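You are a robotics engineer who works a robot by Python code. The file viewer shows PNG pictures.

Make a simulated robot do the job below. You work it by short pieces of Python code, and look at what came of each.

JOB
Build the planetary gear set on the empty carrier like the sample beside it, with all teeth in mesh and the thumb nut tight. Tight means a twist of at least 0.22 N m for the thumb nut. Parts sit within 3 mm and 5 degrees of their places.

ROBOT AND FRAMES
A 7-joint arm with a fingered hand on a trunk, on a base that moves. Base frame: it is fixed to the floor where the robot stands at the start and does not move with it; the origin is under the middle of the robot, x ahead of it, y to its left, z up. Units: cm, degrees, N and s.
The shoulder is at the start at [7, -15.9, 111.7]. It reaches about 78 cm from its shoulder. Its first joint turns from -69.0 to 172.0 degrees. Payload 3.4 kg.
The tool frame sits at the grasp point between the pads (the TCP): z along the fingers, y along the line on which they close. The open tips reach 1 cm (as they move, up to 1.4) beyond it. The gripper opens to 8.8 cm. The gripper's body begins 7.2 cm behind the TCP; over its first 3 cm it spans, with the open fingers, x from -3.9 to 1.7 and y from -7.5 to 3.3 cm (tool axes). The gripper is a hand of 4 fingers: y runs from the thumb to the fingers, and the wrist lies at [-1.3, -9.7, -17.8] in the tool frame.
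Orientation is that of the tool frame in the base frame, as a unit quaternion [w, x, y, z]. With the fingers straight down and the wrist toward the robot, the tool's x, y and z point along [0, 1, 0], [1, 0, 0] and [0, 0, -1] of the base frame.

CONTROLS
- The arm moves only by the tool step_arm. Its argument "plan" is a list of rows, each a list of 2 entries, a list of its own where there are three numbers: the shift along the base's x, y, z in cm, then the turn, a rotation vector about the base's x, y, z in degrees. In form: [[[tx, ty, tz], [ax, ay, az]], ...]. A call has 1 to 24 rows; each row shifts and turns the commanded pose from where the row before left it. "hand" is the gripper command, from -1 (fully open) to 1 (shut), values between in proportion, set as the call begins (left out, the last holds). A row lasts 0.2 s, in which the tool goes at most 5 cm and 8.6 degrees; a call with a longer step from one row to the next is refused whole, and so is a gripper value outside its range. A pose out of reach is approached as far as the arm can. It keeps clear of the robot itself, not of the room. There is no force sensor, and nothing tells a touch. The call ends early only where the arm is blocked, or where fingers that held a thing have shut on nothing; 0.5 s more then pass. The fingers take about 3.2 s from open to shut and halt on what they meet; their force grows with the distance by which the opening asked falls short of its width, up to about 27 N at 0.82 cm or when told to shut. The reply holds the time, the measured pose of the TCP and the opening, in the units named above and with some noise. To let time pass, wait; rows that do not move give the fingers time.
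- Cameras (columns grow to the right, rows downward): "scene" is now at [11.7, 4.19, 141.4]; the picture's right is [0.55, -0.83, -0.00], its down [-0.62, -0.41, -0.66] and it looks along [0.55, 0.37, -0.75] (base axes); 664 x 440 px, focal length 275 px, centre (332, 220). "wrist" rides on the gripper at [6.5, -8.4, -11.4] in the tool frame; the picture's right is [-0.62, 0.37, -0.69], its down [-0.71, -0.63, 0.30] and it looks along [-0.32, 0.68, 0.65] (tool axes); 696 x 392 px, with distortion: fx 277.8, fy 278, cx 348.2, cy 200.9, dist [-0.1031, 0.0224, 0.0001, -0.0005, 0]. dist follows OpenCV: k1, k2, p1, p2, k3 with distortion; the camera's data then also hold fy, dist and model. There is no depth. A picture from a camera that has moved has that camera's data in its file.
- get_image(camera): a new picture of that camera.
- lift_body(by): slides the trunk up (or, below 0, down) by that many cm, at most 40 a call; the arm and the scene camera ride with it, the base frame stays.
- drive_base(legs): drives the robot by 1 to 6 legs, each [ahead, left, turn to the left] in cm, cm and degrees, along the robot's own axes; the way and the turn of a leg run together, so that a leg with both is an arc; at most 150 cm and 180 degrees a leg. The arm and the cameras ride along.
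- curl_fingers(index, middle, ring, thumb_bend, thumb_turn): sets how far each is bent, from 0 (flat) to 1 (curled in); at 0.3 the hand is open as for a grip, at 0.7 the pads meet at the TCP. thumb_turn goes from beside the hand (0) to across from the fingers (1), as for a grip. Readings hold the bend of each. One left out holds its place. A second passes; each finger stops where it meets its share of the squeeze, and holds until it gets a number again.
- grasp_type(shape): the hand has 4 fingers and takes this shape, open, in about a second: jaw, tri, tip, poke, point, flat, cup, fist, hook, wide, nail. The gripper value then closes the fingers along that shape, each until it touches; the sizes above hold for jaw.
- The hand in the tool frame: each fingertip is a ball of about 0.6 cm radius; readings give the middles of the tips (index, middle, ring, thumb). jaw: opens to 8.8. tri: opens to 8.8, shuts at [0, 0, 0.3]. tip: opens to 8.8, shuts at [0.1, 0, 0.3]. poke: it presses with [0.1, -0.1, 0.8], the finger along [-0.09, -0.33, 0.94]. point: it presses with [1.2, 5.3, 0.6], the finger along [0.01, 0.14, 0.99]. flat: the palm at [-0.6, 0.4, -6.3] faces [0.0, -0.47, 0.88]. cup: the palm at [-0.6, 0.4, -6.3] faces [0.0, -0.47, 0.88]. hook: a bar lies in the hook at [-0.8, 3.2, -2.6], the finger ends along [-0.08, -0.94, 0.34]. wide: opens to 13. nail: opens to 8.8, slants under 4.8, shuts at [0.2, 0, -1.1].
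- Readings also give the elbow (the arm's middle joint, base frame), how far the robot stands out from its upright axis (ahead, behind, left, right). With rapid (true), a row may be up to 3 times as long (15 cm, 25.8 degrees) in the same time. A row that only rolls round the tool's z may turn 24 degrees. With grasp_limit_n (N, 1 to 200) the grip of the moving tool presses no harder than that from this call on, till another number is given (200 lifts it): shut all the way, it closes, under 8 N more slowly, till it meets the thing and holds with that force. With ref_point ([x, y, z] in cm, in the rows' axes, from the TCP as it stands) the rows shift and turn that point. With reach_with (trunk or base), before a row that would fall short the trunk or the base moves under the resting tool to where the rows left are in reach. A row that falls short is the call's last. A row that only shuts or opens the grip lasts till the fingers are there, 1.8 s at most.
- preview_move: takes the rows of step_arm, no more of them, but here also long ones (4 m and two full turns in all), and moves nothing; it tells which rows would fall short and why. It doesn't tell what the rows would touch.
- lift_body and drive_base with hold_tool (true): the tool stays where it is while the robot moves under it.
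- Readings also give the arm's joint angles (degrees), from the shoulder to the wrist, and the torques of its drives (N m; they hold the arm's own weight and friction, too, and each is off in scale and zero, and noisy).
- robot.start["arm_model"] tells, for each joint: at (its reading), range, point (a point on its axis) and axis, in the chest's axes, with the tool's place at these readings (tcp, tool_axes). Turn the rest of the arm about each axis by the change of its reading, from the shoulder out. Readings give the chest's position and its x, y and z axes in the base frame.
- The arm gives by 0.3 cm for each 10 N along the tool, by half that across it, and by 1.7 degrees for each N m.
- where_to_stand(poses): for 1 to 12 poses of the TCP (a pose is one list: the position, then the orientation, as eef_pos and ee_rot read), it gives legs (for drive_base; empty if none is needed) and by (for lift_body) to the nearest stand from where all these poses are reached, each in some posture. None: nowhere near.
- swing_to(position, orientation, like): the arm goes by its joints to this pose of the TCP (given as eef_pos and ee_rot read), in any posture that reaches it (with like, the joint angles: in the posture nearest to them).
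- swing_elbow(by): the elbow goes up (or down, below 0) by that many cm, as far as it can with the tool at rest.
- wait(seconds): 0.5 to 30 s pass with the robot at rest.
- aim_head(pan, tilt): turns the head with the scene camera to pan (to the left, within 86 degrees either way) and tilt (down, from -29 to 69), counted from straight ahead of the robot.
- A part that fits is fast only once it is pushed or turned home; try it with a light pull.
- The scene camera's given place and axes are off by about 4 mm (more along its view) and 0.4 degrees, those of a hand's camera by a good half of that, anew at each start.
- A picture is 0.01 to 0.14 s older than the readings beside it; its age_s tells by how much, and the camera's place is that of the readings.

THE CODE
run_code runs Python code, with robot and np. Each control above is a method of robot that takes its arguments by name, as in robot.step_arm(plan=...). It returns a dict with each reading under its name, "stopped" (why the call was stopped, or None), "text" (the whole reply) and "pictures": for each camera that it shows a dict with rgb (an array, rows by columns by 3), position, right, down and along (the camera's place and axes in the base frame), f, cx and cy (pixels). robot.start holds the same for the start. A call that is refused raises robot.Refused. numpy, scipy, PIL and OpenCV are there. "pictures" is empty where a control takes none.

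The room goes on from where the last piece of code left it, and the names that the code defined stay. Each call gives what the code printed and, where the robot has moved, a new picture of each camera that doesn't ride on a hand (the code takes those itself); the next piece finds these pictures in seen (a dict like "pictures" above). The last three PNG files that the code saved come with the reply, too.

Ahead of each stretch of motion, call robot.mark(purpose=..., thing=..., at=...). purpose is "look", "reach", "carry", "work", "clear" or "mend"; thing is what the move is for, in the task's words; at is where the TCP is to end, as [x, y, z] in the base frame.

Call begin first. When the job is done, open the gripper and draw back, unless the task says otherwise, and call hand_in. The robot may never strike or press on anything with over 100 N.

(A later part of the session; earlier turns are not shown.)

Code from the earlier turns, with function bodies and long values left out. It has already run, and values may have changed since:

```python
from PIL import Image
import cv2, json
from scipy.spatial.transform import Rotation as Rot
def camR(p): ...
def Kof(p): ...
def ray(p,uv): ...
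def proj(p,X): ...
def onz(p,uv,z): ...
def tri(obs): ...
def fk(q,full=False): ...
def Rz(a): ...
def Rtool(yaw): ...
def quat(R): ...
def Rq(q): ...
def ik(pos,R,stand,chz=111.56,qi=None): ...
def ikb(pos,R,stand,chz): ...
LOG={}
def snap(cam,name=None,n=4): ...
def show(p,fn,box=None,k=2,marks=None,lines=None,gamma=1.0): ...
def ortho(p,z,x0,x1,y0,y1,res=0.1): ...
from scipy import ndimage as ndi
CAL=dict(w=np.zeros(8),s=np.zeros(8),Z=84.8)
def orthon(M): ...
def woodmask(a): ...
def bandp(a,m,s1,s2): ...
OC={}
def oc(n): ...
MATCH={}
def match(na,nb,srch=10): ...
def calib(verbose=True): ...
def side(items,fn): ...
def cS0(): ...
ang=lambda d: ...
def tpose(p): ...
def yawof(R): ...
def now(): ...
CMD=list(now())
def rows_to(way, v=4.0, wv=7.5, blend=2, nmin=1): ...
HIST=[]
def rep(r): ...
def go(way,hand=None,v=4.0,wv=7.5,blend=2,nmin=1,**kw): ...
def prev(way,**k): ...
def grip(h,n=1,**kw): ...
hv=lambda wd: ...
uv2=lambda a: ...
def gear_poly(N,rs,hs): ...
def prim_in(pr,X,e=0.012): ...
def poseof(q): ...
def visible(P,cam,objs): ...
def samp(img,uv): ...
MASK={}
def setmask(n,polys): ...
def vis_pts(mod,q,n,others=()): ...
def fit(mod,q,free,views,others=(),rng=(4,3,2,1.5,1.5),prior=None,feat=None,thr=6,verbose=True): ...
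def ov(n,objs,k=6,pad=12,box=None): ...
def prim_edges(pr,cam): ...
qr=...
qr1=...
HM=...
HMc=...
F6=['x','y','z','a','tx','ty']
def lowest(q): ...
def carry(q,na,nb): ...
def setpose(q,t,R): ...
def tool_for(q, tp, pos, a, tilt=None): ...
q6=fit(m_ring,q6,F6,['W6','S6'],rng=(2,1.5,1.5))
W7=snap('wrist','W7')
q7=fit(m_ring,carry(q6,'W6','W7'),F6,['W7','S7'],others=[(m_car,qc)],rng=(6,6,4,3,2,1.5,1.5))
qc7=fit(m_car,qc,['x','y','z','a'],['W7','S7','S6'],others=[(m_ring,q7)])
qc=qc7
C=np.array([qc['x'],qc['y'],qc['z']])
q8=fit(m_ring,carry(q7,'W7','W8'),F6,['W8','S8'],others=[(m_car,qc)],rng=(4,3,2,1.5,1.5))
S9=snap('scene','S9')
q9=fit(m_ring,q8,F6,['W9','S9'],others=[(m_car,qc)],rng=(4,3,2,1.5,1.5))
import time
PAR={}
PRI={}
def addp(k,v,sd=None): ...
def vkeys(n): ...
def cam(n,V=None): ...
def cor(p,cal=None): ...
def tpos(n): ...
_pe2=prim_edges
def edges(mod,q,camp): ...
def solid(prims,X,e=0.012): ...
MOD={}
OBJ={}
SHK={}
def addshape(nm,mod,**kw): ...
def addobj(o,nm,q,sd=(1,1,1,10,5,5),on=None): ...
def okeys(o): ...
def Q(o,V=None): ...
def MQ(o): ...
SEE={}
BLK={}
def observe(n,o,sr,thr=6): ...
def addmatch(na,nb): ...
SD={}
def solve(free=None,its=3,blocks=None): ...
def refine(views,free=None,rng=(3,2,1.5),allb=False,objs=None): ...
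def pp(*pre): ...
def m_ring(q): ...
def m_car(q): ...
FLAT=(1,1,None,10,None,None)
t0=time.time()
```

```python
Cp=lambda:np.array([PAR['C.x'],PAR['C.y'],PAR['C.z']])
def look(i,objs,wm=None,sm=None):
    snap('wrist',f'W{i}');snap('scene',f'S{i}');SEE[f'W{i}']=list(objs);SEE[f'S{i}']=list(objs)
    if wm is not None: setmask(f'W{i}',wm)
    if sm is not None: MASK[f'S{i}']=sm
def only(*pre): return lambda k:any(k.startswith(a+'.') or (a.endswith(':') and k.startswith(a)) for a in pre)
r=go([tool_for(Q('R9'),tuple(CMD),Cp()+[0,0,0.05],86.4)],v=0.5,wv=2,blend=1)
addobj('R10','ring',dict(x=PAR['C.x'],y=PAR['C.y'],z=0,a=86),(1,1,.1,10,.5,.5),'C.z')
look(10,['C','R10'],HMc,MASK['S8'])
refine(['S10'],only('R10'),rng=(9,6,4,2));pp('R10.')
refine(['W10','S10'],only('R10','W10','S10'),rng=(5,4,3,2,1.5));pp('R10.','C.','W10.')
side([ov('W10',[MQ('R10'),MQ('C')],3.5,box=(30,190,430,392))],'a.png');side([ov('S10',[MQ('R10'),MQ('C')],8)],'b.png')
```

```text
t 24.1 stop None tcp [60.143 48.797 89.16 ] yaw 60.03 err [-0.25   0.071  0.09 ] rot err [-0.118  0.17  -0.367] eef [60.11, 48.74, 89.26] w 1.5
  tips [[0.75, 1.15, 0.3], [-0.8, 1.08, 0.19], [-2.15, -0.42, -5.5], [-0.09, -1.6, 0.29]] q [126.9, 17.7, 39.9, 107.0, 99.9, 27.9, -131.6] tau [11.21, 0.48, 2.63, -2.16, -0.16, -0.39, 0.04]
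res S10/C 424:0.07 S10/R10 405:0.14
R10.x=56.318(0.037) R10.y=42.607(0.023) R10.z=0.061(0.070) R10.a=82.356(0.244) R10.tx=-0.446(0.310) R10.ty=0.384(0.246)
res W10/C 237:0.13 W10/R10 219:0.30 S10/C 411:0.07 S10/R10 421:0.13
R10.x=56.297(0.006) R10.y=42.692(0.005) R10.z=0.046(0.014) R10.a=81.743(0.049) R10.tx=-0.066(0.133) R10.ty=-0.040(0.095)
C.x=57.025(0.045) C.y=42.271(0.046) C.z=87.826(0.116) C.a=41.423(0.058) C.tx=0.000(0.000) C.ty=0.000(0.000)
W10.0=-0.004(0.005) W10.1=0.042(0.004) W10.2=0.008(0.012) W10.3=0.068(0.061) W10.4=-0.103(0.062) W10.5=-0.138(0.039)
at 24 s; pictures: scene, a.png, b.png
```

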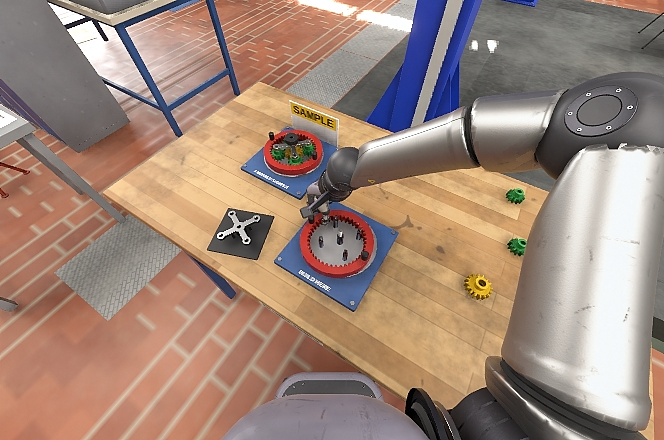

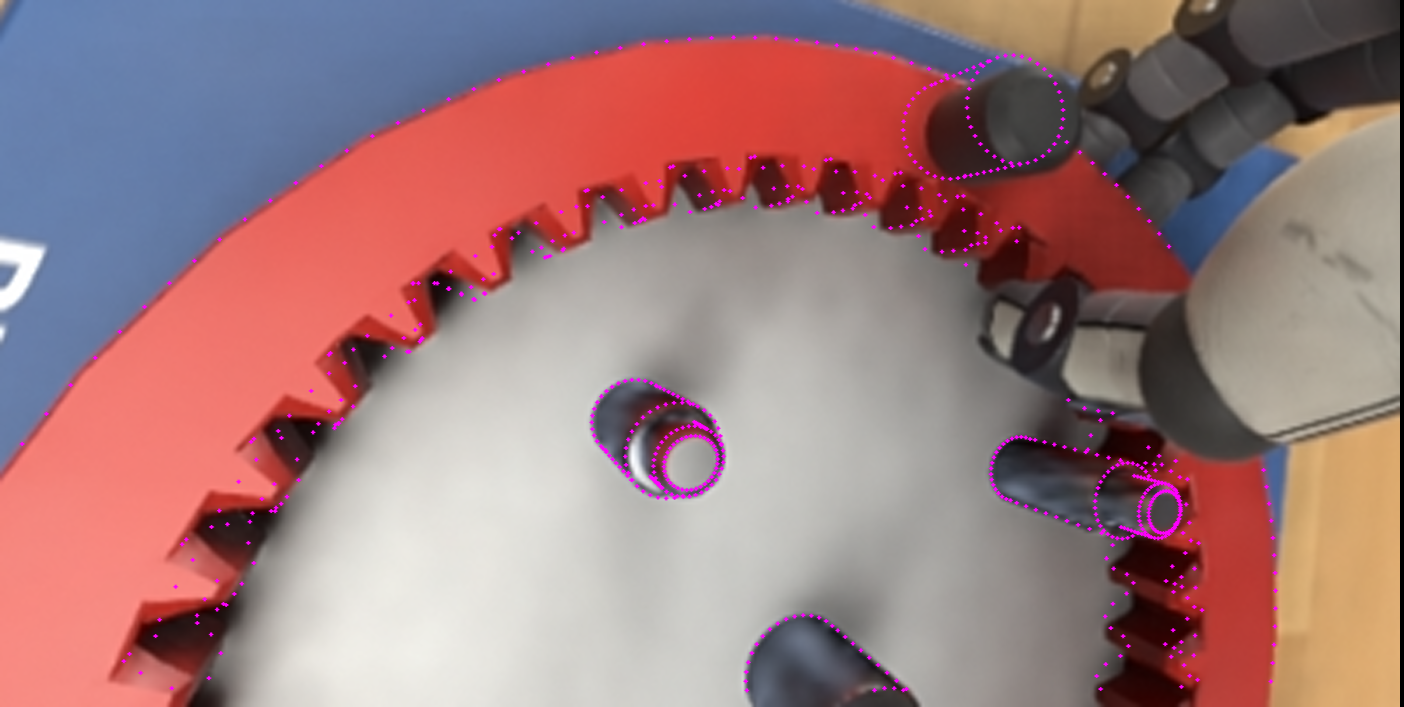

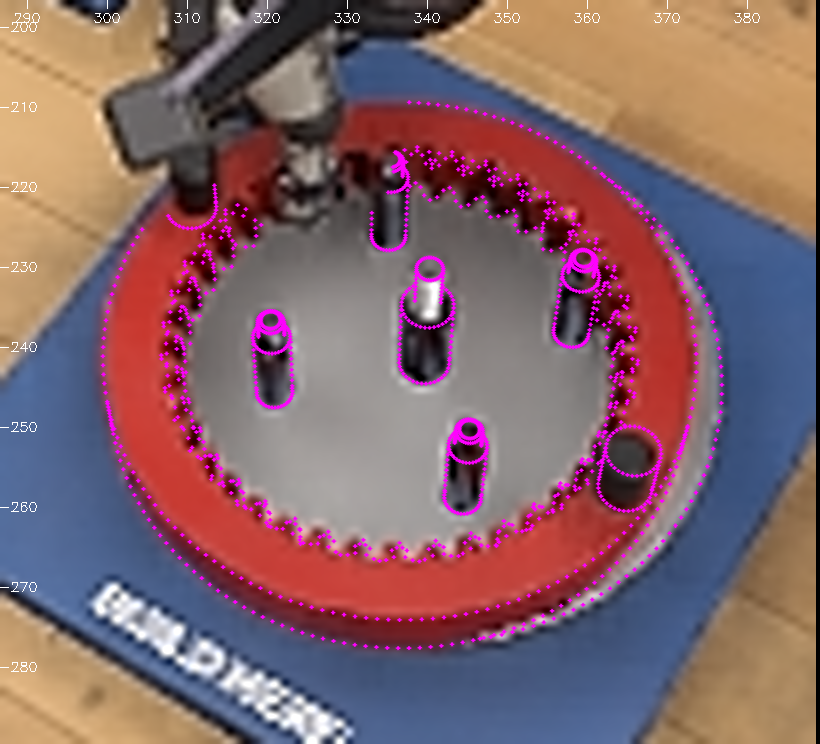

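```python
PAR['R10.a']=79.8;refine(['W10','S10'],only('R10','W10','S10'),rng=(4,3,2,1.5));pp('R10.')
def ringlook(i,prevo,das=(0,),wm=HMc,sm=None,piv=None):
    o=f'R{i}';look(i,['C',o],wm,MASK['S8'] if sm is None else sm);vs=[f'W{i}',f'S{i}'];q=Q(prevo);best=None
    addobj(o,'ring',dict(q,z=0.03,tx=0,ty=0),(1,1,.1,10,.7,.7),'C.z');refine(vs,only(*vs),rng=(5,3,2),objs=['C'])
    for da in das:
        c=np.array([q['x'],q['y'],0]);pv=CMD[0]*[1,1,0] if piv is None else piv;c=pv+Rz(da)@(c-pv)
        addobj(o,'ring',dict(x=c[0],y=c[1],z=0.03,a=q['a']+da),(1,1,.1,10,.7,.7),'C.z')
        refine(vs,only(o,*vs),rng=(6,4,3,2,1.5));e=BLK[(vs[0],o)][1](PAR);sc=(1/(1+e**2)).sum()
        if best is None or sc>best[0]: best=(sc,dict(PAR))
    PAR.update(best[1]);refine(vs,only(o,*vs),rng=(2,1.5));pp(o+'.','C.')
    side([ov(vs[0],[MQ(o),MQ('C')],2.4,box=(30,190,430,392)),ov(vs[1],[MQ(o),MQ('C')],5)],'a.png')
r=grip(1,grasp_limit_n=16)
ringlook(11,'R10',(0,3,6))
```

```text
res W10/C 236:0.14 W10/R10 370:0.17 S10/C 409:0.06 S10/R10 447:0.08
R10.x=56.292(0.005) R10.y=42.675(0.004) R10.z=0.106(0.013) R10.a=79.867(0.042) R10.tx=0.274(0.091) R10.ty=0.148(0.075)
t 24.8 stop None tcp [60.122 48.809 89.162] yaw 60.02 err [-0.271  0.083  0.092] rot err [-0.054  0.179 -0.387] eef [60.09, 48.74, 89.27] w 1.29
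  tips [[0.75, 1.15, 0.3], [-0.81, 1.0, 0.2], [-2.15, -0.42, -5.5], [-0.07, -1.47, 0.28]] q [126.9, 17.7, 39.9, 107.1, 99.9, 27.8, -131.5] tau [11.94, -0.37, 2.26, -2.1, -0.2, -0.26, 0.06]
res W11/C 242:0.16 S11/C 426:0.07
res W11/C 234:0.15 W11/R11 370:0.18 S11/C 411:0.07 S11/R11 449:0.08
res W11/C 235:0.14 W11/R11 218:0.39 S11/C 413:0.09 S11/R11 397:0.14
res W11/C 236:0.14 W11/R11 143:0.34 S11/C 404:0.08 S11/R11 252:0.20
res W11/C 235:0.14 W11/R11 369:0.17 S11/C 412:0.07 S11/R11 449:0.08
R11.x=56.294(0.005) R11.y=42.676(0.004) R11.z=0.103(0.013) R11.a=79.887(0.042) R11.tx=0.247(0.092) R11.ty=0.082(0.076)
C.x=57.025(0.045) C.y=42.271(0.046) C.z=87.826(0.116) C.a=41.423(0.058) C.tx=0.000(0.000) C.ty=0.000(0.000)
at 25 s; pictures: scene, a.png
```

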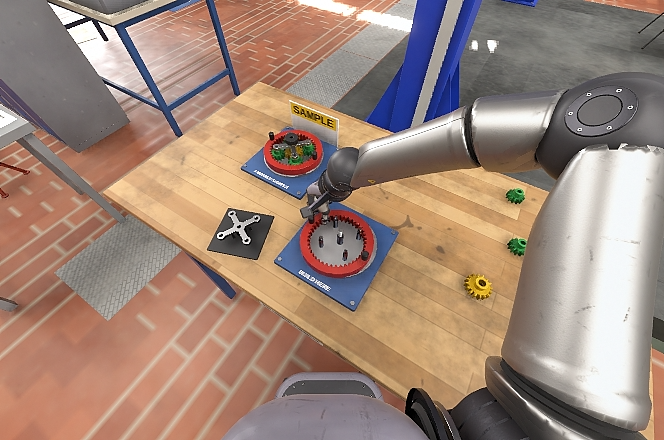

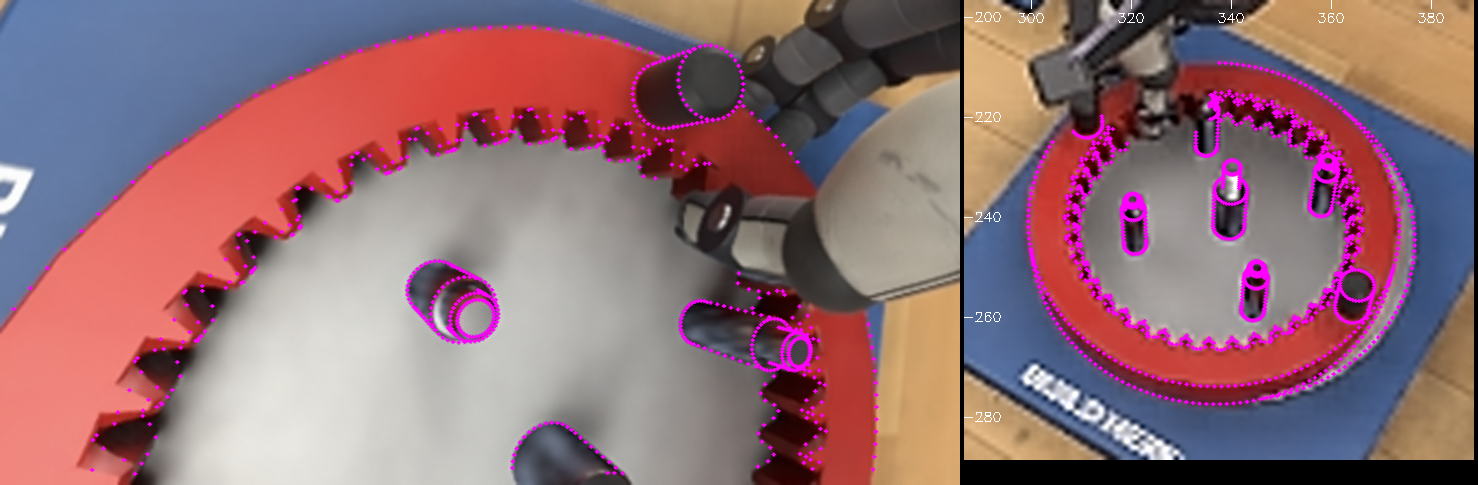

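```python
r=go([(CMD[0]+[0,0,0.1],Rz(9)@CMD[1])],v=0.5,wv=3,blend=1)
ringlook(12,'R11',(0,2,4,6,8))
```

```text
t 26.1 stop None tcp [60.303 48.951 89.234] yaw 69.06 err [-0.091  0.225  0.064] rot err [-0.069  0.08  -0.334] eef [60.29, 48.92, 89.3] w 1.23
  tips [[0.75, 1.15, 0.3], [-0.81, 1.0, 0.2], [-2.15, -0.42, -5.5], [0.15, -1.53, 0.36]] q [122.9, 21.5, 44.1, 105.0, 103.9, 30.3, -147.4] tau [12.32, -0.89, 3.15, -1.9, -0.1, -0.12, -0.04]
res W12/C 255:0.15 S12/C 407:0.07
res W12/C 246:0.14 W12/R12 142:0.36 S12/C 395:0.07 S12/R12 312:0.17
res W12/C 245:0.13 W12/R12 204:0.32 S12/C 403:0.07 S12/R12 345:0.16
res W12/C 245:0.15 W12/R12 362:0.17 S12/C 432:0.08 S12/R12 434:0.09
res W12/C 246:0.13 W12/R12 288:0.27 S12/C 431:0.07 S12/R12 442:0.10
res W12/C 246:0.13 W12/R12 203:0.32 S12/C 435:0.08 S12/R12 415:0.17
res W12/C 246:0.15 W12/R12 361:0.17 S12/C 432:0.08 S12/R12 435:0.08
R12.x=56.979(0.005) R12.y=42.501(0.004) R12.z=0.113(0.012) R12.a=85.344(0.040) R12.tx=0.087(0.092) R12.ty=0.102(0.073)
C.x=57.025(0.045) C.y=42.271(0.046) C.z=87.826(0.116) C.a=41.423(0.058) C.tx=0.000(0.000) C.ty=0.000(0.000)
at 26 s; pictures: scene, a.png
```

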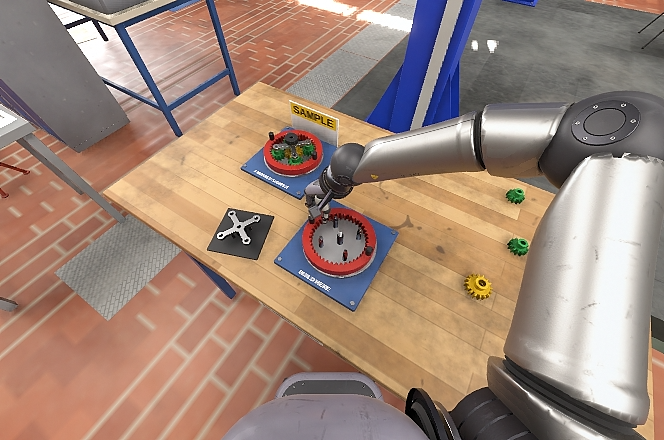

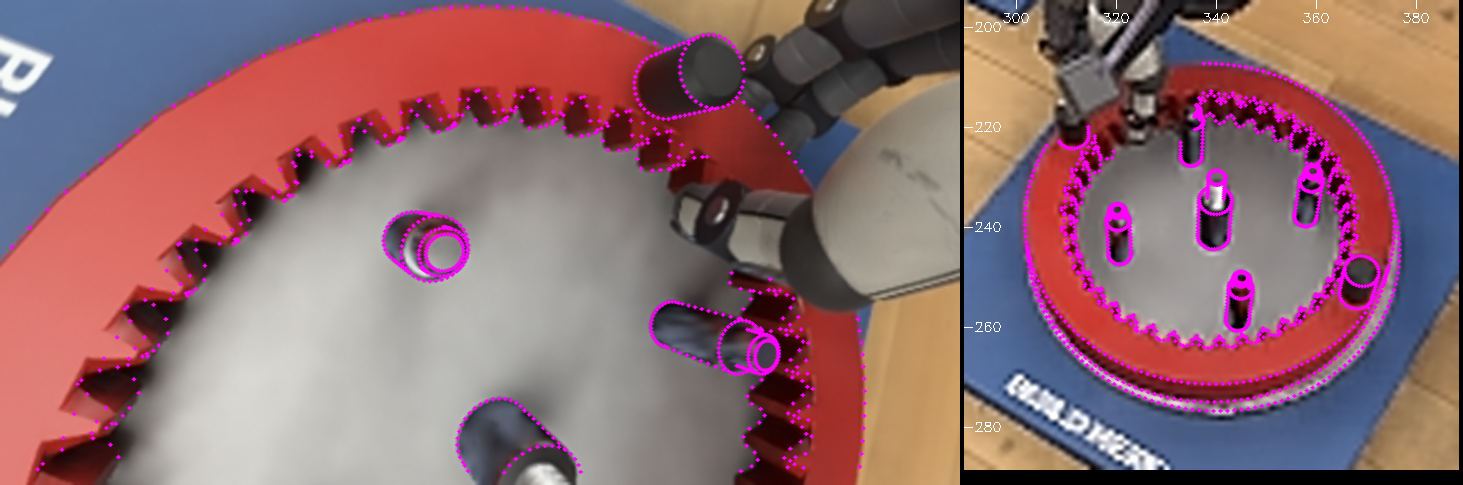

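```python
r=go([(CMD[0]-0.2*uv2(63),Rz(0.9)@CMD[1])],v=0.2,wv=1,blend=1)
ringlook(13,'R12',(0,1,2))
```

```text
t 26.8 stop None tcp [59.997 48.578 89.214] yaw 70.17 err [-0.306  0.03   0.044] rot err [ 0.012 -0.114 -0.095] eef [60.03, 48.46, 89.28] w 1.22
  tips [[0.75, 1.15, 0.3], [-0.81, 1.0, 0.2], [-2.15, -0.42, -5.5], [0.03, -1.5, 0.23]] q [123.1, 22.2, 44.1, 105.9, 103.6, 30.1, -148.5] tau [11.73, 0.23, 3.74, -1.96, 0.05, -0.26, 0.01]
res W13/C 275:0.20 S13/C 452:0.07
res W13/C 280:0.22 W13/R13 234:0.41 S13/C 446:0.07 S13/R13 379:0.18
res W13/C 290:0.24 W13/R13 263:0.26 S13/C 446:0.08 S13/R13 378:0.15
res W13/C 292:0.24 W13/R13 289:0.26 S13/C 447:0.08 S13/R13 398:0.15
res W13/C 291:0.24 W13/R13 285:0.25 S13/C 447:0.07 S13/R13 396:0.15
R13.x=57.091(0.004) R13.y=42.187(0.004) R13.z=-0.023(0.011) R13.a=86.294(0.047) R13.tx=-0.509(0.119) R13.ty=-1.086(0.081)
C.x=57.025(0.045) C.y=42.271(0.046) C.z=87.826(0.116) C.a=41.423(0.058) C.tx=0.000(0.000) C.ty=0.000(0.000)
at 27 s; pictures: scene, a.png
```

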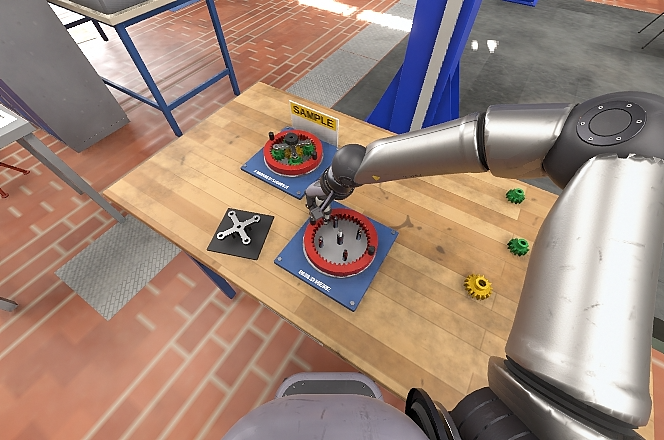

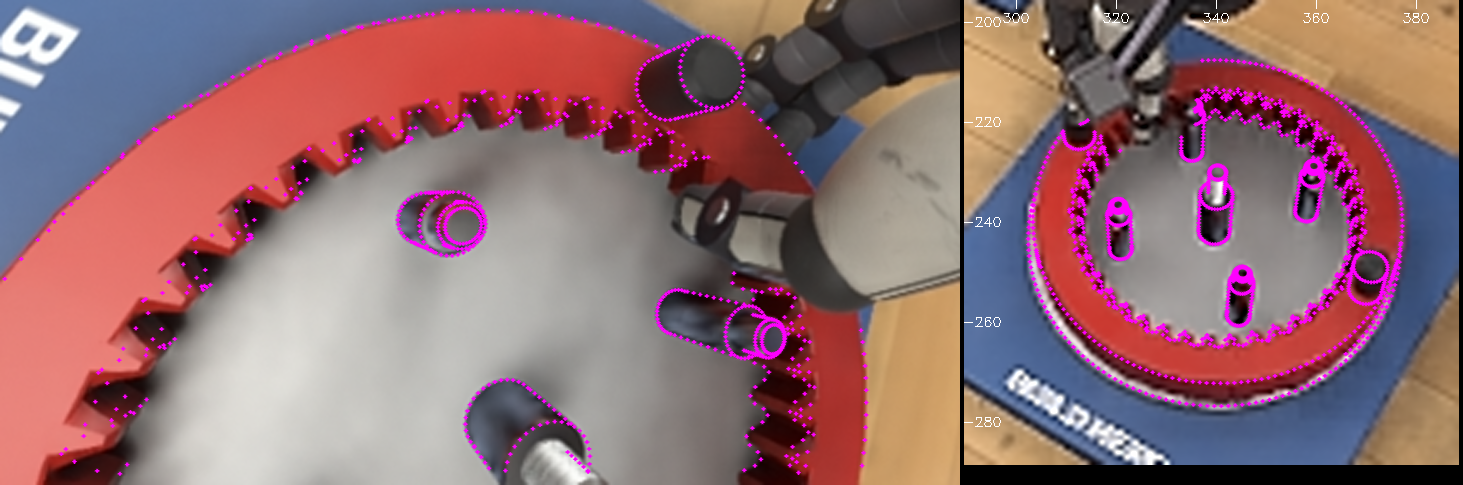

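```python
def setobj(o,q):
    for k in F6: PAR[f'{o}.{k}']=q[k]-(PAR[OBJ[o][1]] if k=='z' and OBJ[o][1] else 0)
for i in range(6): PAR[f'W13.{i}']=0
refine(['W13'],only('W13'),rng=(5,3,2,1.5),objs=['C'])
setobj('R13',dict(carry(Q('R12'),tpos('W12'),tpos('W13')),z=PAR['C.z']+0.1,tx=0,ty=0))
refine(['W13','S13'],only('R13','W13','S13'),rng=(4,3,2,1.5));pp('R13.','W13.','W12.')
side([ov('W13',[MQ('R13'),MQ('C')],2.4,box=(30,190,430,392)),ov('S13',[MQ('R13'),MQ('C')],5)],'a.png')
for r_,P,R,Pc,Rc in HIST[-7:]:
    Re=Rq(r_['ee_rot']);Rch=orthon(np.array(r_['chest axes']).T);pf,Rf=fk(r_['joint angles']);pf=Rch@pf+r_['chest position'];Rf=Rch@orthon(Rf)
    print('cmd',Pc,'cam',P-Pc,'| eef',r_['eef_pos']-Pc,'| fk',pf-Pc,r_['chest position'],r_['robot x, y, heading'])
show(LOG['W13'],'b.png',(215,340,290,392),12)
```

```text
res W13/C 292:0.23
res W13/C 289:0.22 W13/R13 352:0.14 S13/C 443:0.06 S13/R13 469:0.08
R13.x=57.051(0.004) R13.y=42.104(0.003) R13.z=0.144(0.010) R13.a=87.477(0.042) R13.tx=0.273(0.092) R13.ty=0.078(0.067)
W13.0=0.048(0.005) W13.1=0.109(0.003) W13.2=0.046(0.010) W13.3=0.101(0.059) W13.4=-0.095(0.054) W13.5=-0.018(0.039)
W12.0=-0.074(0.005) W12.1=0.026(0.003) W12.2=-0.039(0.012) W12.3=0.075(0.060) W12.4=-0.043(0.062) W12.5=-0.124(0.036)
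cmd [60.338 48.851 90.795] cam [-0.122  0.048 -0.074] | eef [-0.128  0.009  0.155] | fk [-0.247  0.185  0.17 ] [19.54, 24.75, 111.58] [19.49, 25.03, 28.6]
cmd [60.359 48.622 89.246] cam [-0.317  0.266  0.167] | eef [-0.189  0.118  0.164] | fk [-0.357  0.227  0.169] [19.53, 24.77, 111.58] [19.49, 25.03, 28.6]
cmd [60.359 48.622 89.246] cam [-0.249  0.224  0.048] | eef [-0.119  0.188  0.244] | fk [-0.254  0.193  0.126] [19.52, 24.76, 111.58] [19.49, 25.03, 28.6]
cmd [60.394 48.726 89.07 ] cam [-0.25   0.071  0.09 ] | eef [-0.284  0.014  0.19 ] | fk [-0.3    0.188  0.262] [19.5, 24.76, 111.59] [19.49, 25.03, 28.6]
cmd [60.394 48.726 89.07 ] cam [-0.271  0.083  0.092] | eef [-0.304  0.014  0.2  ] | fk [-0.392  0.194  0.245] [19.49, 24.76, 111.59] [19.49, 25.03, 28.6]
cmd [60.394 48.726 89.17 ] cam [-0.091  0.225  0.064] | eef [-0.104  0.194  0.13 ] | fk [-0.248  0.264  0.1  ] [19.52, 24.75, 111.58] [19.49, 25.03, 28.6]
cmd [60.303 48.548 89.17 ] cam [-0.306  0.03   0.044] | eef [-0.273 -0.088  0.11 ] | fk [-0.342  0.135  0.122] [19.53, 24.75, 111.58] [19.49, 25.03, 28.6]
at 27 s; pictures: a.png, b.png
```

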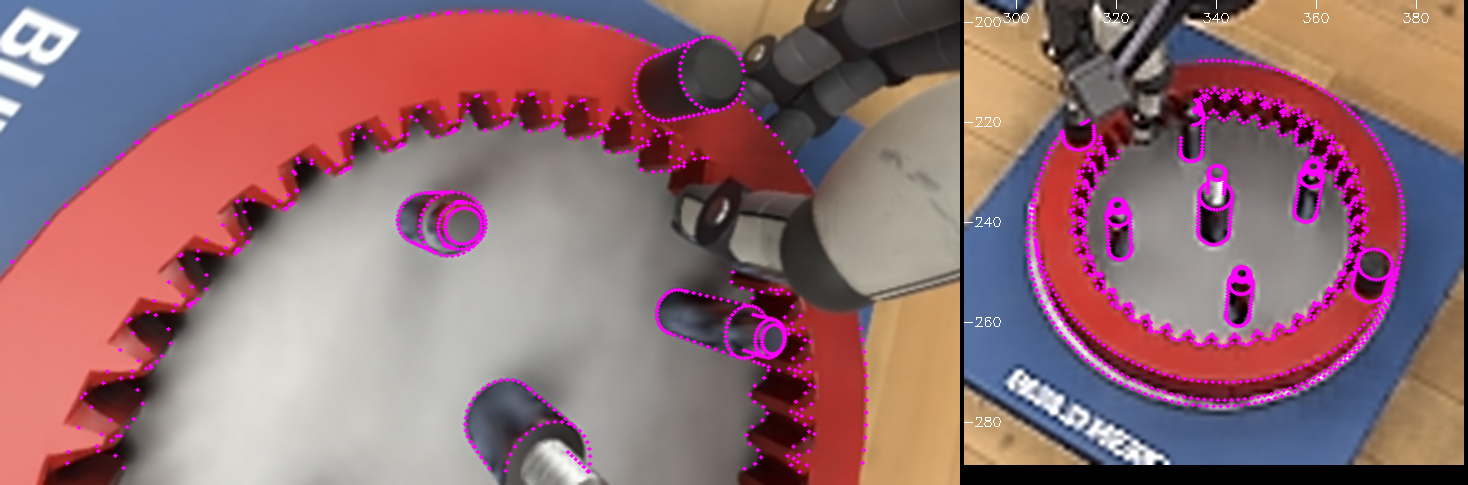

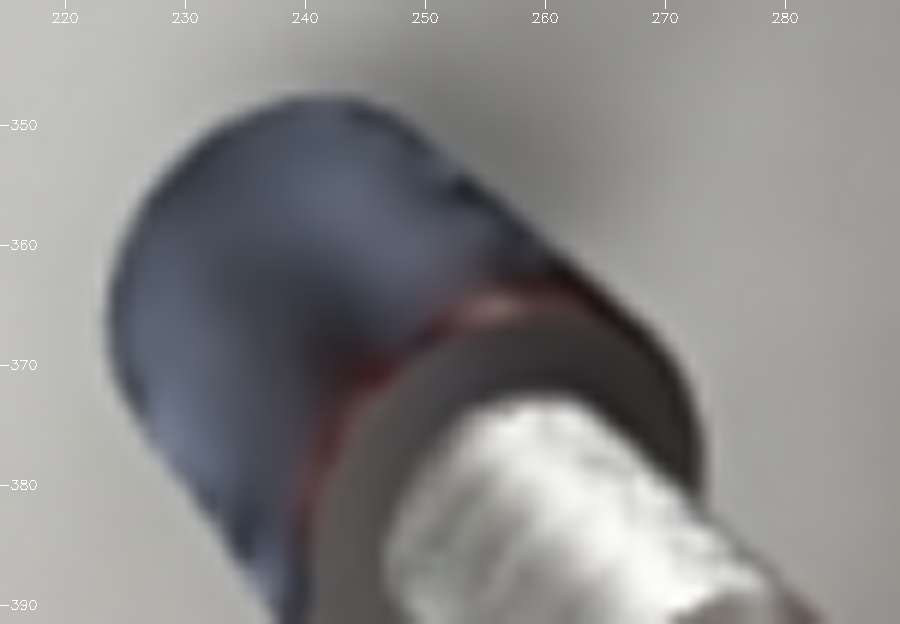

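```python
r=go([(CMD[0]+0.09*uv2(64)+0.13*uv2(154),Rz(-3)@CMD[1])],v=0.2,wv=2,blend=1)
ringlook(14,'R13',(-1,0,1))
```

```text
t 27.8 stop None tcp [59.984 48.578 89.252] yaw 67.40 err [-0.241 -0.108  0.082] rot err [-0.007 -0.028  0.119] eef [60.0, 48.67, 89.39] w 1.21
  tips [[0.75, 1.15, 0.3], [-0.76, 1.04, 0.14], [-2.15, -0.42, -5.5], [-0.21, -1.49, 0.17]] q [123.9, 21.1, 43.2, 106.0, 102.6, 29.6, -144.0] tau [11.87, -1.11, 2.85, -1.71, -0.03, -0.51, 0.19]
res W14/C 271:0.37 S14/C 452:0.05
res W14/C 277:0.15 W14/R14 368:0.18 S14/C 437:0.05 S14/R14 456:0.08
res W14/C 277:0.15 W14/R14 367:0.18 S14/C 438:0.05 S14/R14 456:0.08
res W14/C 278:0.15 W14/R14 369:0.18 S14/C 438:0.05 S14/R14 457:0.09
res W14/C 276:0.13 W14/R14 367:0.18 S14/C 438:0.05 S14/R14 457:0.08
R14.x=57.117(0.003) R14.y=42.176(0.003) R14.z=0.120(0.010) R14.a=88.005(0.041) R14.tx=0.210(0.091) R14.ty=0.067(0.069)
C.x=57.025(0.045) C.y=42.271(0.046) C.z=87.826(0.116) C.a=41.423(0.058) C.tx=0.000(0.000) C.ty=0.000(0.000)
at 28 s; pictures: scene, a.png
```

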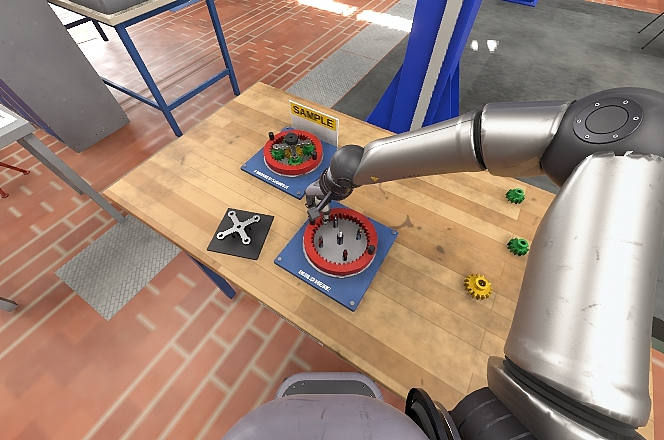

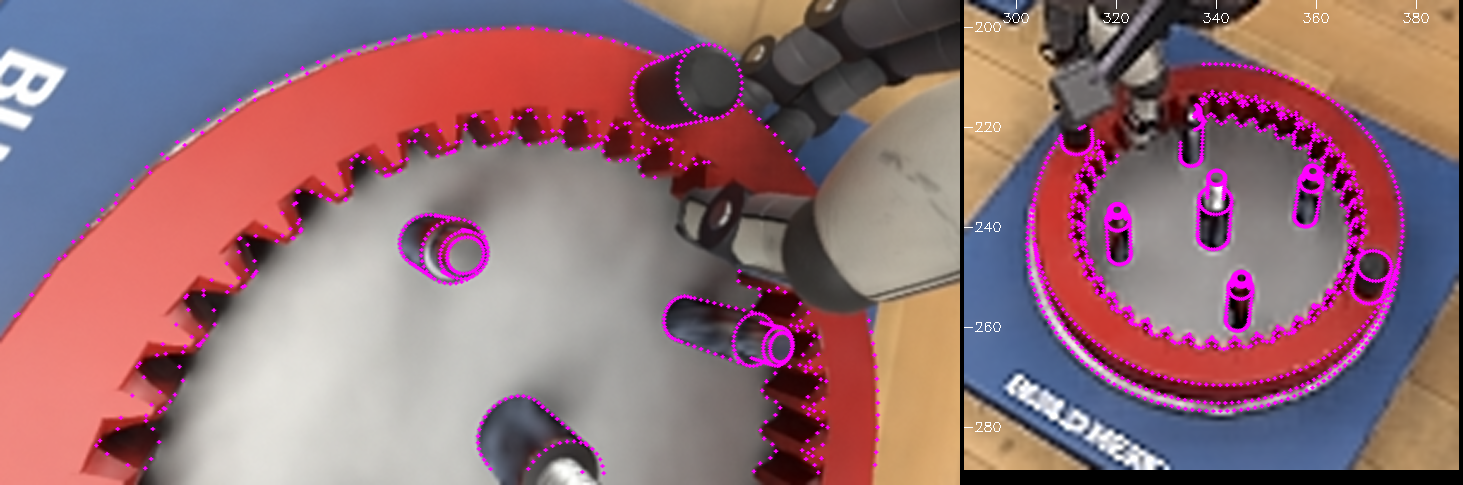

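```python
r=go([(CMD[0]+0.04*uv2(65)+0.2*uv2(155),Rz(-3)@CMD[1])],v=0.2,wv=2,blend=1)
ringlook(15,'R14',(-1,0,1))
```

```text
t 28.7 stop None tcp [59.801 48.925 89.231] yaw 64.59 err [-0.26   0.118  0.061] rot err [ 0.096 -0.058  0.312] eef [59.91, 48.87, 89.33] w 1.22
  tips [[0.75, 1.15, 0.3], [-0.75, 1.09, 0.32], [-2.15, -0.42, -5.5], [-0.2, -1.48, 0.22]] q [125.3, 19.4, 41.9, 106.8, 100.6, 28.6, -137.8] tau [12.07, -0.71, 2.58, -1.63, 0.01, -0.33, 0.18]
res W15/C 281:0.19 S15/C 451:0.06
res W15/C 264:0.19 W15/R15 365:0.21 S15/C 433:0.06 S15/R15 459:0.08
res W15/C 265:0.20 W15/R15 365:0.21 S15/C 433:0.06 S15/R15 459:0.08
res W15/C 264:0.19 W15/R15 366:0.21 S15/C 433:0.06 S15/R15 463:0.08
res W15/C 265:0.19 W15/R15 365:0.22 S15/C 432:0.06 S15/R15 460:0.08
R15.x=57.035(0.004) R15.y=42.319(0.004) R15.z=0.146(0.010) R15.a=88.569(0.043) R15.tx=0.243(0.096) R15.ty=0.174(0.069)
C.x=57.025(0.045) C.y=42.271(0.046) C.z=87.826(0.116) C.a=41.423(0.058) C.tx=0.000(0.000) C.ty=0.000(0.000)
at 29 s; pictures: scene, a.png
```

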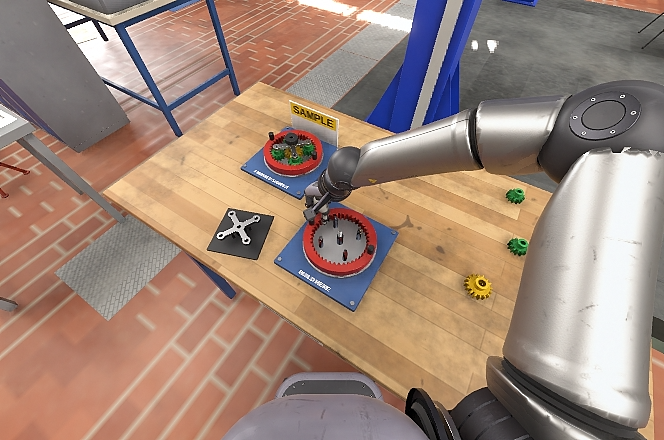

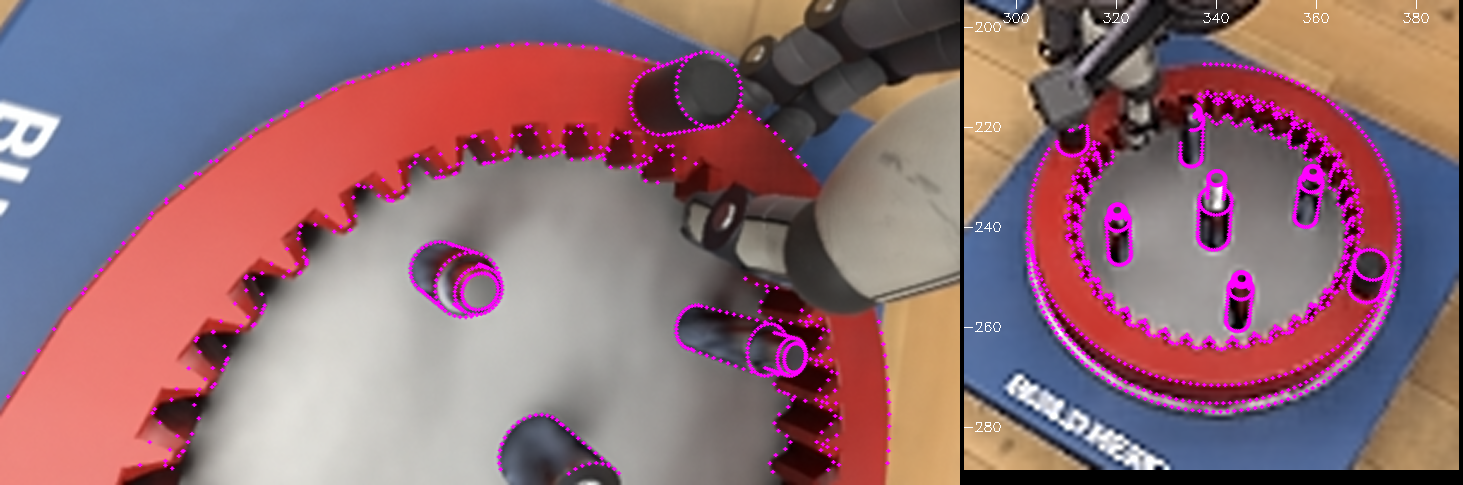

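```python
def mk_gear(N):
    rp=N*0.15
    def m(q):
        return [('gear',N,[q['r0'],rp,q['r2']],[q['h0'],q['h1'],q['h2']],q['cb'],q['h']-q['ch']),
                ('top',('gear',N,[q['r0'],rp,q['r3']],[q['h3'],(q['h3']+q['h4'])/2,q['h4']],q['h']-q['ch'],q['h'])),
                ('cyl',0,0,q['rh'],q['h'],q['hh']),('top',('hole',0,0,q['ri'],0,q['hh']))]
    return m
addshape('sun',mk_gear(16),r0=(2.02,.05),r2=(2.68,.05),h0=(.22,.04),h1=(.18,.03),h2=(.07,.03),cb=(.1,.1),h=(1.5,.2),ch=(.25,.08),r3=(2.62,.08),h3=(.14,.04),h4=(.04,.02),rh=(1.2,.1),hh=(2.85,.1),ri=(.73,.05))
addshape('pl',mk_gear(12),r0=(1.42,.05),r2=(2.08,.05),h0=(.2,.04),h1=(.18,.03),h2=(.07,.03),cb=(.1,.1),h=(1.5,.2),ch=(.25,.08),r3=(2.02,.08),h3=(.14,.04),h4=(.04,.02),rh=(1.03,.1),hh=(2.85,.1),ri=(.53,.05))
LOC={k:onz(cam(n),uv,PAR['Z']+2.85) for k,(n,uv) in dict(sun=('S1',(481.6,282.5)),g1=('S0',(478.6,309)),g2=('S1',(522.7,242.5)),g3=('S1',(519,190.8)),g4=('S1',(616.5,236))).items()}
print(LOC)
sp=LOC['sun']*[1,1,0]
way=[(CMD[0]+[0.3,0.5,7.5],Rtool(64)),(sp+[-1,8,96],Rtool(60)),(sp+[0,0,92.3],Rtool(60))]
prev(way+[(sp+[0,0,88.5],Rtool(60))])
robot.mark(purpose='clear',thing='ring gear',at=way[0][0].tolist())
r=grip(hv(3.8))
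ringlook(16,'R15',(0,),wm=HM)
print(proj(cam('S16'),[LOC[k] for k in LOC]))
```

```text
{'sun': array([61.8  , 13.03 , 88.762]), 'g1': array([47.163, -8.388, 88.762]), 'g2': array([75.323,  7.043, 88.762]), 'g3': array([90.353,  9.761, 88.762]), 'g4': array([ 86.969, -10.981,  88.762])}
would fall short: row 2, 3, 4 (row 2: joint 4, 7 at its end (1 is at the shoulder); short by 1.2 cm and 0.0 degrees; another posture of the arm reaches the last pose; with reach_with the robot looks for a place from which the rows are in reach)
fingertips at the last pose, as now bent (base frame): [[61.6, 14.5, 88.3], [62.9, 13.7, 88.3], [63.2, 11.8, 94.1], [61.1, 11.9, 88.4]]
t 30.4 stop None tcp [59.9   48.889 89.282] yaw 64.46 err [-0.161  0.083  0.112] rot err [-0.209 -0.027  0.196] eef [59.95, 48.85, 89.29] w 3.86
  tips [[0.71, 2.51, 0.36], [-0.75, 2.49, 0.25], [-2.07, -0.65, -4.62], [0.01, -2.62, 0.25]] q [125.1, 19.4, 42.0, 106.6, 100.9, 29.0, -138.2] tau [10.74, 0.21, 2.78, -1.91, 0.02, -0.22, 0.03]
res W16/C 199:0.17 S16/C 451:0.07
res W16/C 182:0.14 W16/R16 365:0.18 S16/C 441:0.06 S16/R16 450:0.08
res W16/C 184:0.16 W16/R16 363:0.18 S16/C 440:0.06 S16/R16 451:0.08
R16.x=57.041(0.004) R16.y=42.418(0.004) R16.z=0.107(0.012) R16.a=88.922(0.047) R16.tx=0.201(0.094) R16.ty=0.094(0.073)
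C.x=57.025(0.045) C.y=42.271(0.046) C.z=87.826(0.116) C.a=41.423(0.058) C.tx=0.000(0.000) C.ty=0.000(0.000)
[[481.845 282.437]
 [606.778 428.447]
 [522.889 242.45 ]
 [519.151 190.768]
 [616.611 235.951]]
at 30 s; pictures: scene, a.png
```

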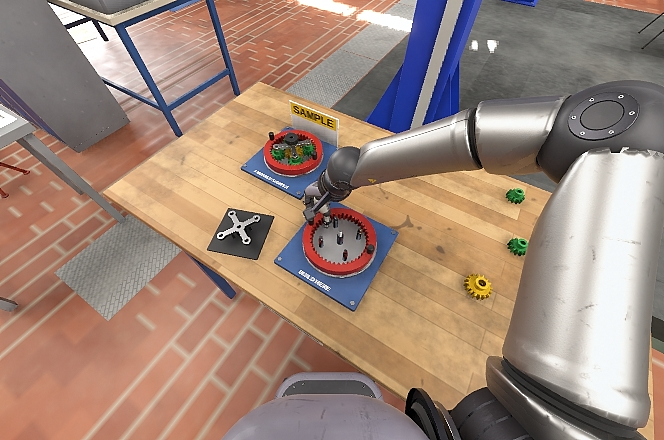

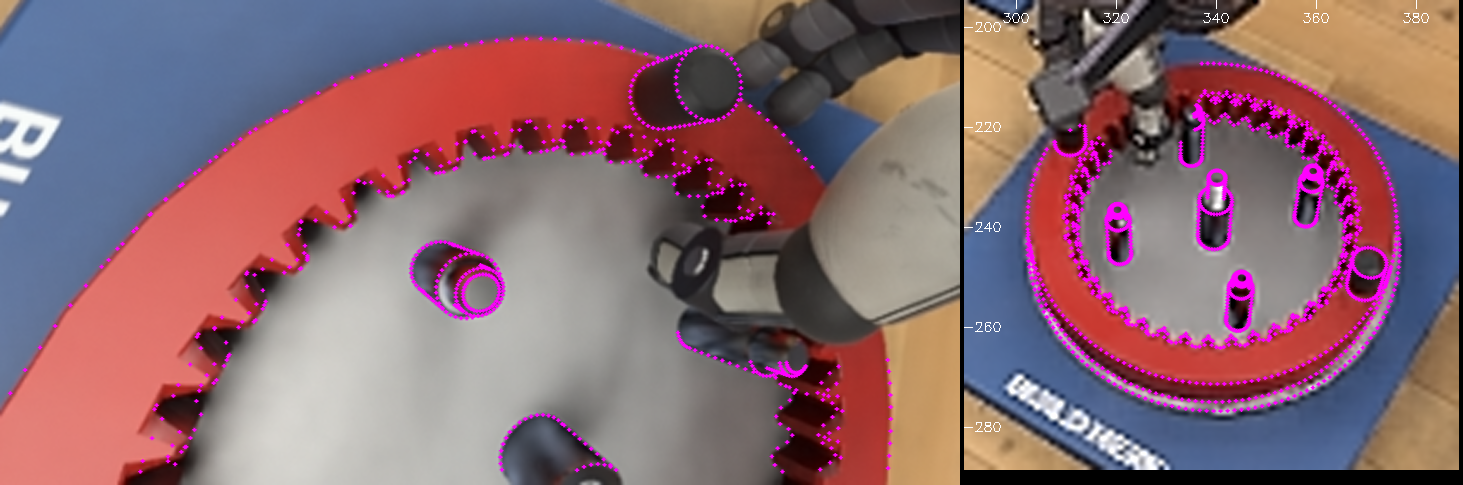

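```python
def polar(n,q,z,r0,r1,a0,a1,res=0.005):
    t,R=poseof(q);rm=(r0+r1)/2;aa=np.arange(np.radians(a0),np.radians(a1),res/rm);rr=np.arange(r1,r0,-res)
    RR,A_=np.meshgrid(rr,aa,indexing='ij');P=np.c_[(RR*np.cos(A_)).ravel(),(RR*np.sin(A_)).ravel(),np.full(RR.size,z)]@R.T+t
    m=proj(cam(n),P).reshape(*RR.shape,2).astype(np.float32)
    im=np.clip(cv2.remap(LOG[n]['rgb'].astype(np.float32),m[...,0],m[...,1],cv2.INTER_CUBIC),0,255).astype(np.uint8)
    for r_ in np.arange(np.ceil(r0*10)/10,r1,0.1):
        y=int((r1-r_)/res);im[y:y+1,::6]=255;cv2.putText(im,'%.1f'%r_,(0,y),0,0.4,(255,255,0),1)
    return im
q=Q('R16');Image.fromarray(np.vstack([polar('W16',q,z,5.5,6.7,27,90) for z in(q['h'],q['h']-0.3,0)])).save('a.png')
addobj('g3','pl',dict(x=LOC['g3'][0],y=LOC['g3'][1],z=0,a=0),(1,1,None,30,None,None),'Z')
def phase_search(o,views,N,free=None,rng=(3,2,1.5),k=6):
    best=None;P0=dict(PAR);import io,contextlib
    for a in np.arange(k)*360/N/k:
        PAR.update(P0);PAR[o+'.a']=P0[o+'.a']+a
        with contextlib.redirect_stdout(io.StringIO()): refine(views,only(o),rng=rng,objs=[o])
        sc=sum((1/(1+BLK[(n,o)][1](PAR)**2)).sum() for n in views if (n,o) in BLK)
        if best is None or sc>best[0]: best=(sc,dict(PAR))
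        print('%.1f:%.0f'%(PAR[o+'.a']%(360/N),sc),end='  ')
    PAR.update(best[1]);print()
vs=['S0','S1','S2','W2','W3','S9']
for n in vs: SEE[n]=SEE[n]+['g3']
phase_search('g3',vs,12)
refine(vs,only('g3','pl:'),rng=(2,1.5,1.5),objs=['g3']);pp('g3.','pl:')
side([ov('W3',[MQ('g3')],11,8),ov('W2',[MQ('g3')],11,8)],'b.png')
```

```text
29.1:456  1.2:427  16.2:410  27.3:470  28.1:459  28.5:456  
res S0/g3 86:0.08 S1/g3 132:0.06 S2/g3 128:0.06 W2/g3 120:0.10 W3/g3 69:0.16 S9/g3 130:0.07
g3.x=90.505(0.012) g3.y=9.710(0.018) g3.z=0.000(0.000) g3.a=23.724(0.423) g3.tx=0.000(0.000) g3.ty=0.000(0.000)
pl:r0=1.459(0.019) pl:r2=2.019(0.012) pl:h0=0.214(0.033) pl:h1=0.192(0.023) pl:h2=0.087(0.018) pl:cb=0.040(0.022) pl:h=1.483(0.015) pl:ch=0.223(0.018) pl:r3=1.949(0.024) pl:h3=0.143(0.020) pl:h4=0.044(0.017) pl:rh=0.989(0.009) pl:hh=2.658(0.013) pl:ri=0.505(0.013)
at 30 s; pictures: a.png, b.png
```

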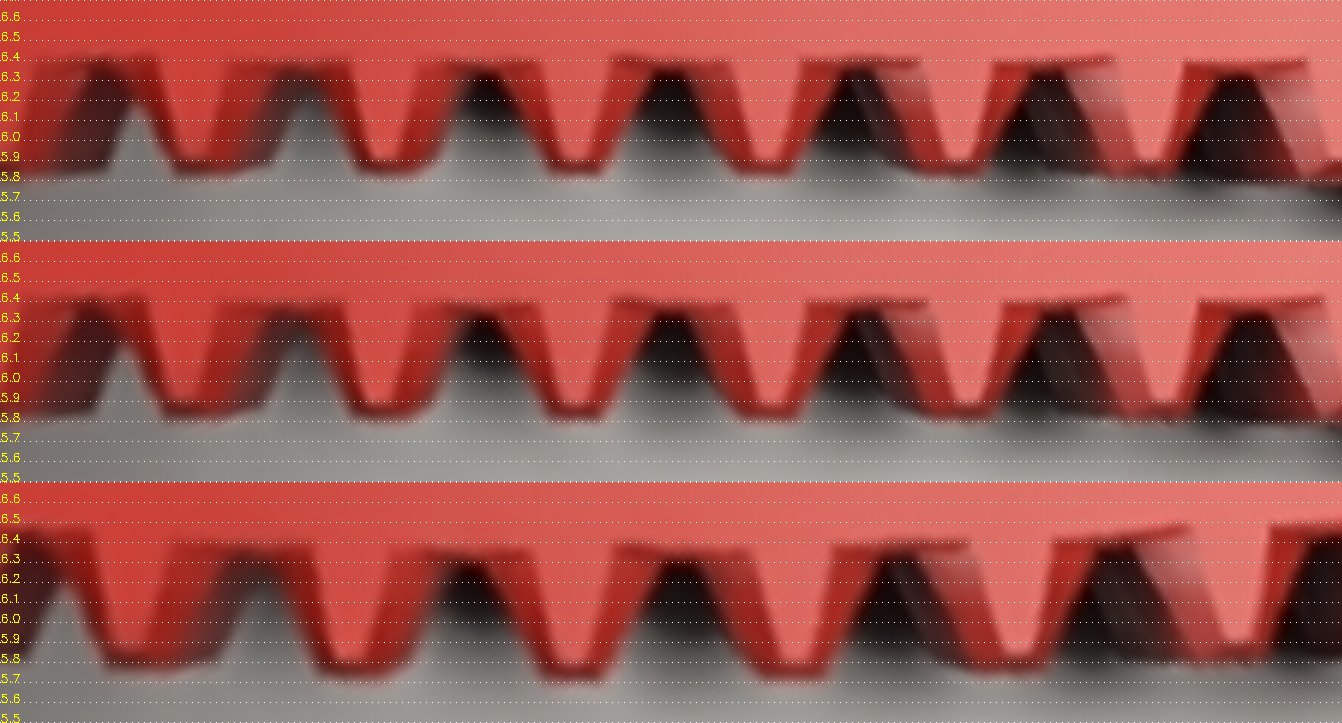

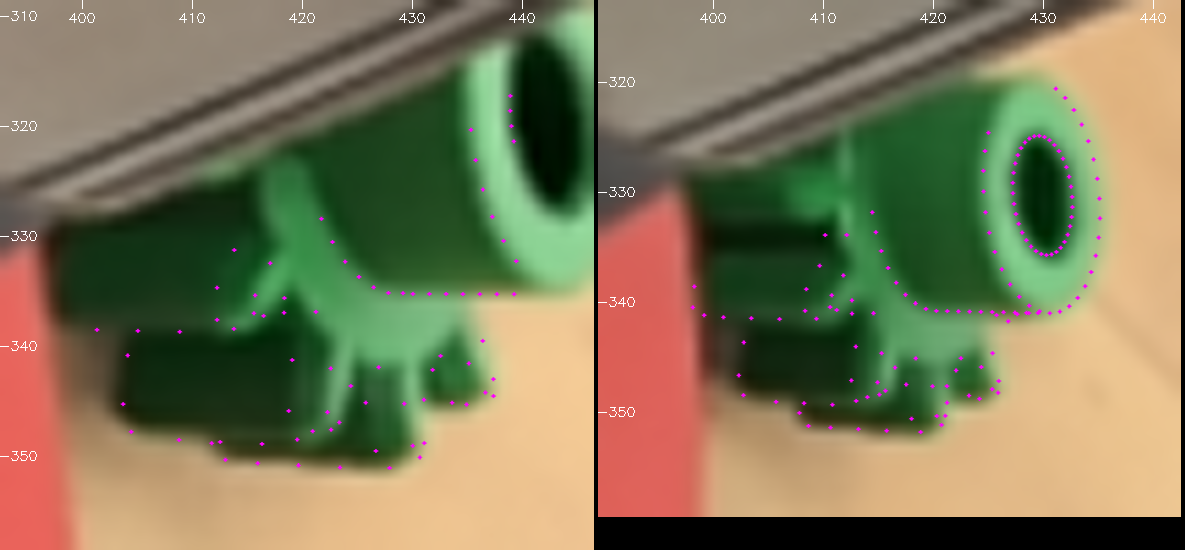

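```python
def rel_tips(n,o):
    P,R=tpos(n);t=P+(np.array(r['fingertips'])[[0,1,3]])@R.T;q=Q(o)
    return np.hypot(t[:,0]-q['x'],t[:,1]-q['y']),t[:,2]-PAR['C.z']
print('now',rel_tips('W16','R16'))
for i,hh in((10,-7),(15,-2)):
    P,R=tpos(f'W{i}');t=P+np.array(HIST[hh][0]['fingertips'])[[0,1,3]]@R.T;q=Q(f'R{i}');print(i,HIST[hh][0]['time'],np.hypot(t[:,0]-q['x'],t[:,1]-q['y']))
robot.mark(purpose='work',thing='ring gear',at=(CMD[0]-1.25*uv2(68)).tolist())
r=go([(CMD[0]-1.08*uv2(66),CMD[1])],v=0.4,blend=1.5)
ringlook(17,'R16',(0,),wm=HM);print('now',rel_tips('W17','R17'))
```

```text
now (array([9.553, 9.497, 4.496]), array([0.527, 0.56 , 1.612]))
10 24.1 [8.358 8.339 5.646]
15 28.7 [8.353 8.214 5.71 ]
t 31.8 stop None tcp [59.458 47.987 89.304] yaw 64.41 err [-0.164  0.166  0.134] rot err [-0.069 -0.139  0.161] eef [59.44, 47.87, 89.36] w 3.86
  tips [[0.71, 2.51, 0.36], [-0.75, 2.49, 0.25], [-2.07, -0.65, -4.62], [0.01, -2.62, 0.25]] q [126.5, 20.3, 40.9, 109.1, 99.3, 28.2, -136.4] tau [11.44, -0.01, 2.23, -1.77, 0.02, -0.14, 0.06]
res W17/C 183:0.27 S17/C 458:0.07
res W17/C 161:0.25 W17/R17 378:0.14 S17/C 443:0.07 S17/R17 442:0.08
res W17/C 161:0.25 W17/R17 378:0.14 S17/C 446:0.07 S17/R17 442:0.08
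R17.x=57.024(0.006) R17.y=42.430(0.004) R17.z=0.171(0.018) R17.a=88.928(0.057) R17.tx=0.347(0.098) R17.ty=0.011(0.080)
C.x=57.025(0.045) C.y=42.271(0.046) C.z=87.826(0.116) C.a=41.423(0.058) C.tx=0.000(0.000) C.ty=0.000(0.000)
now (array([8.564, 8.509, 3.502]), array([0.613, 0.647, 1.684]))
at 32 s; pictures: scene, a.png
```

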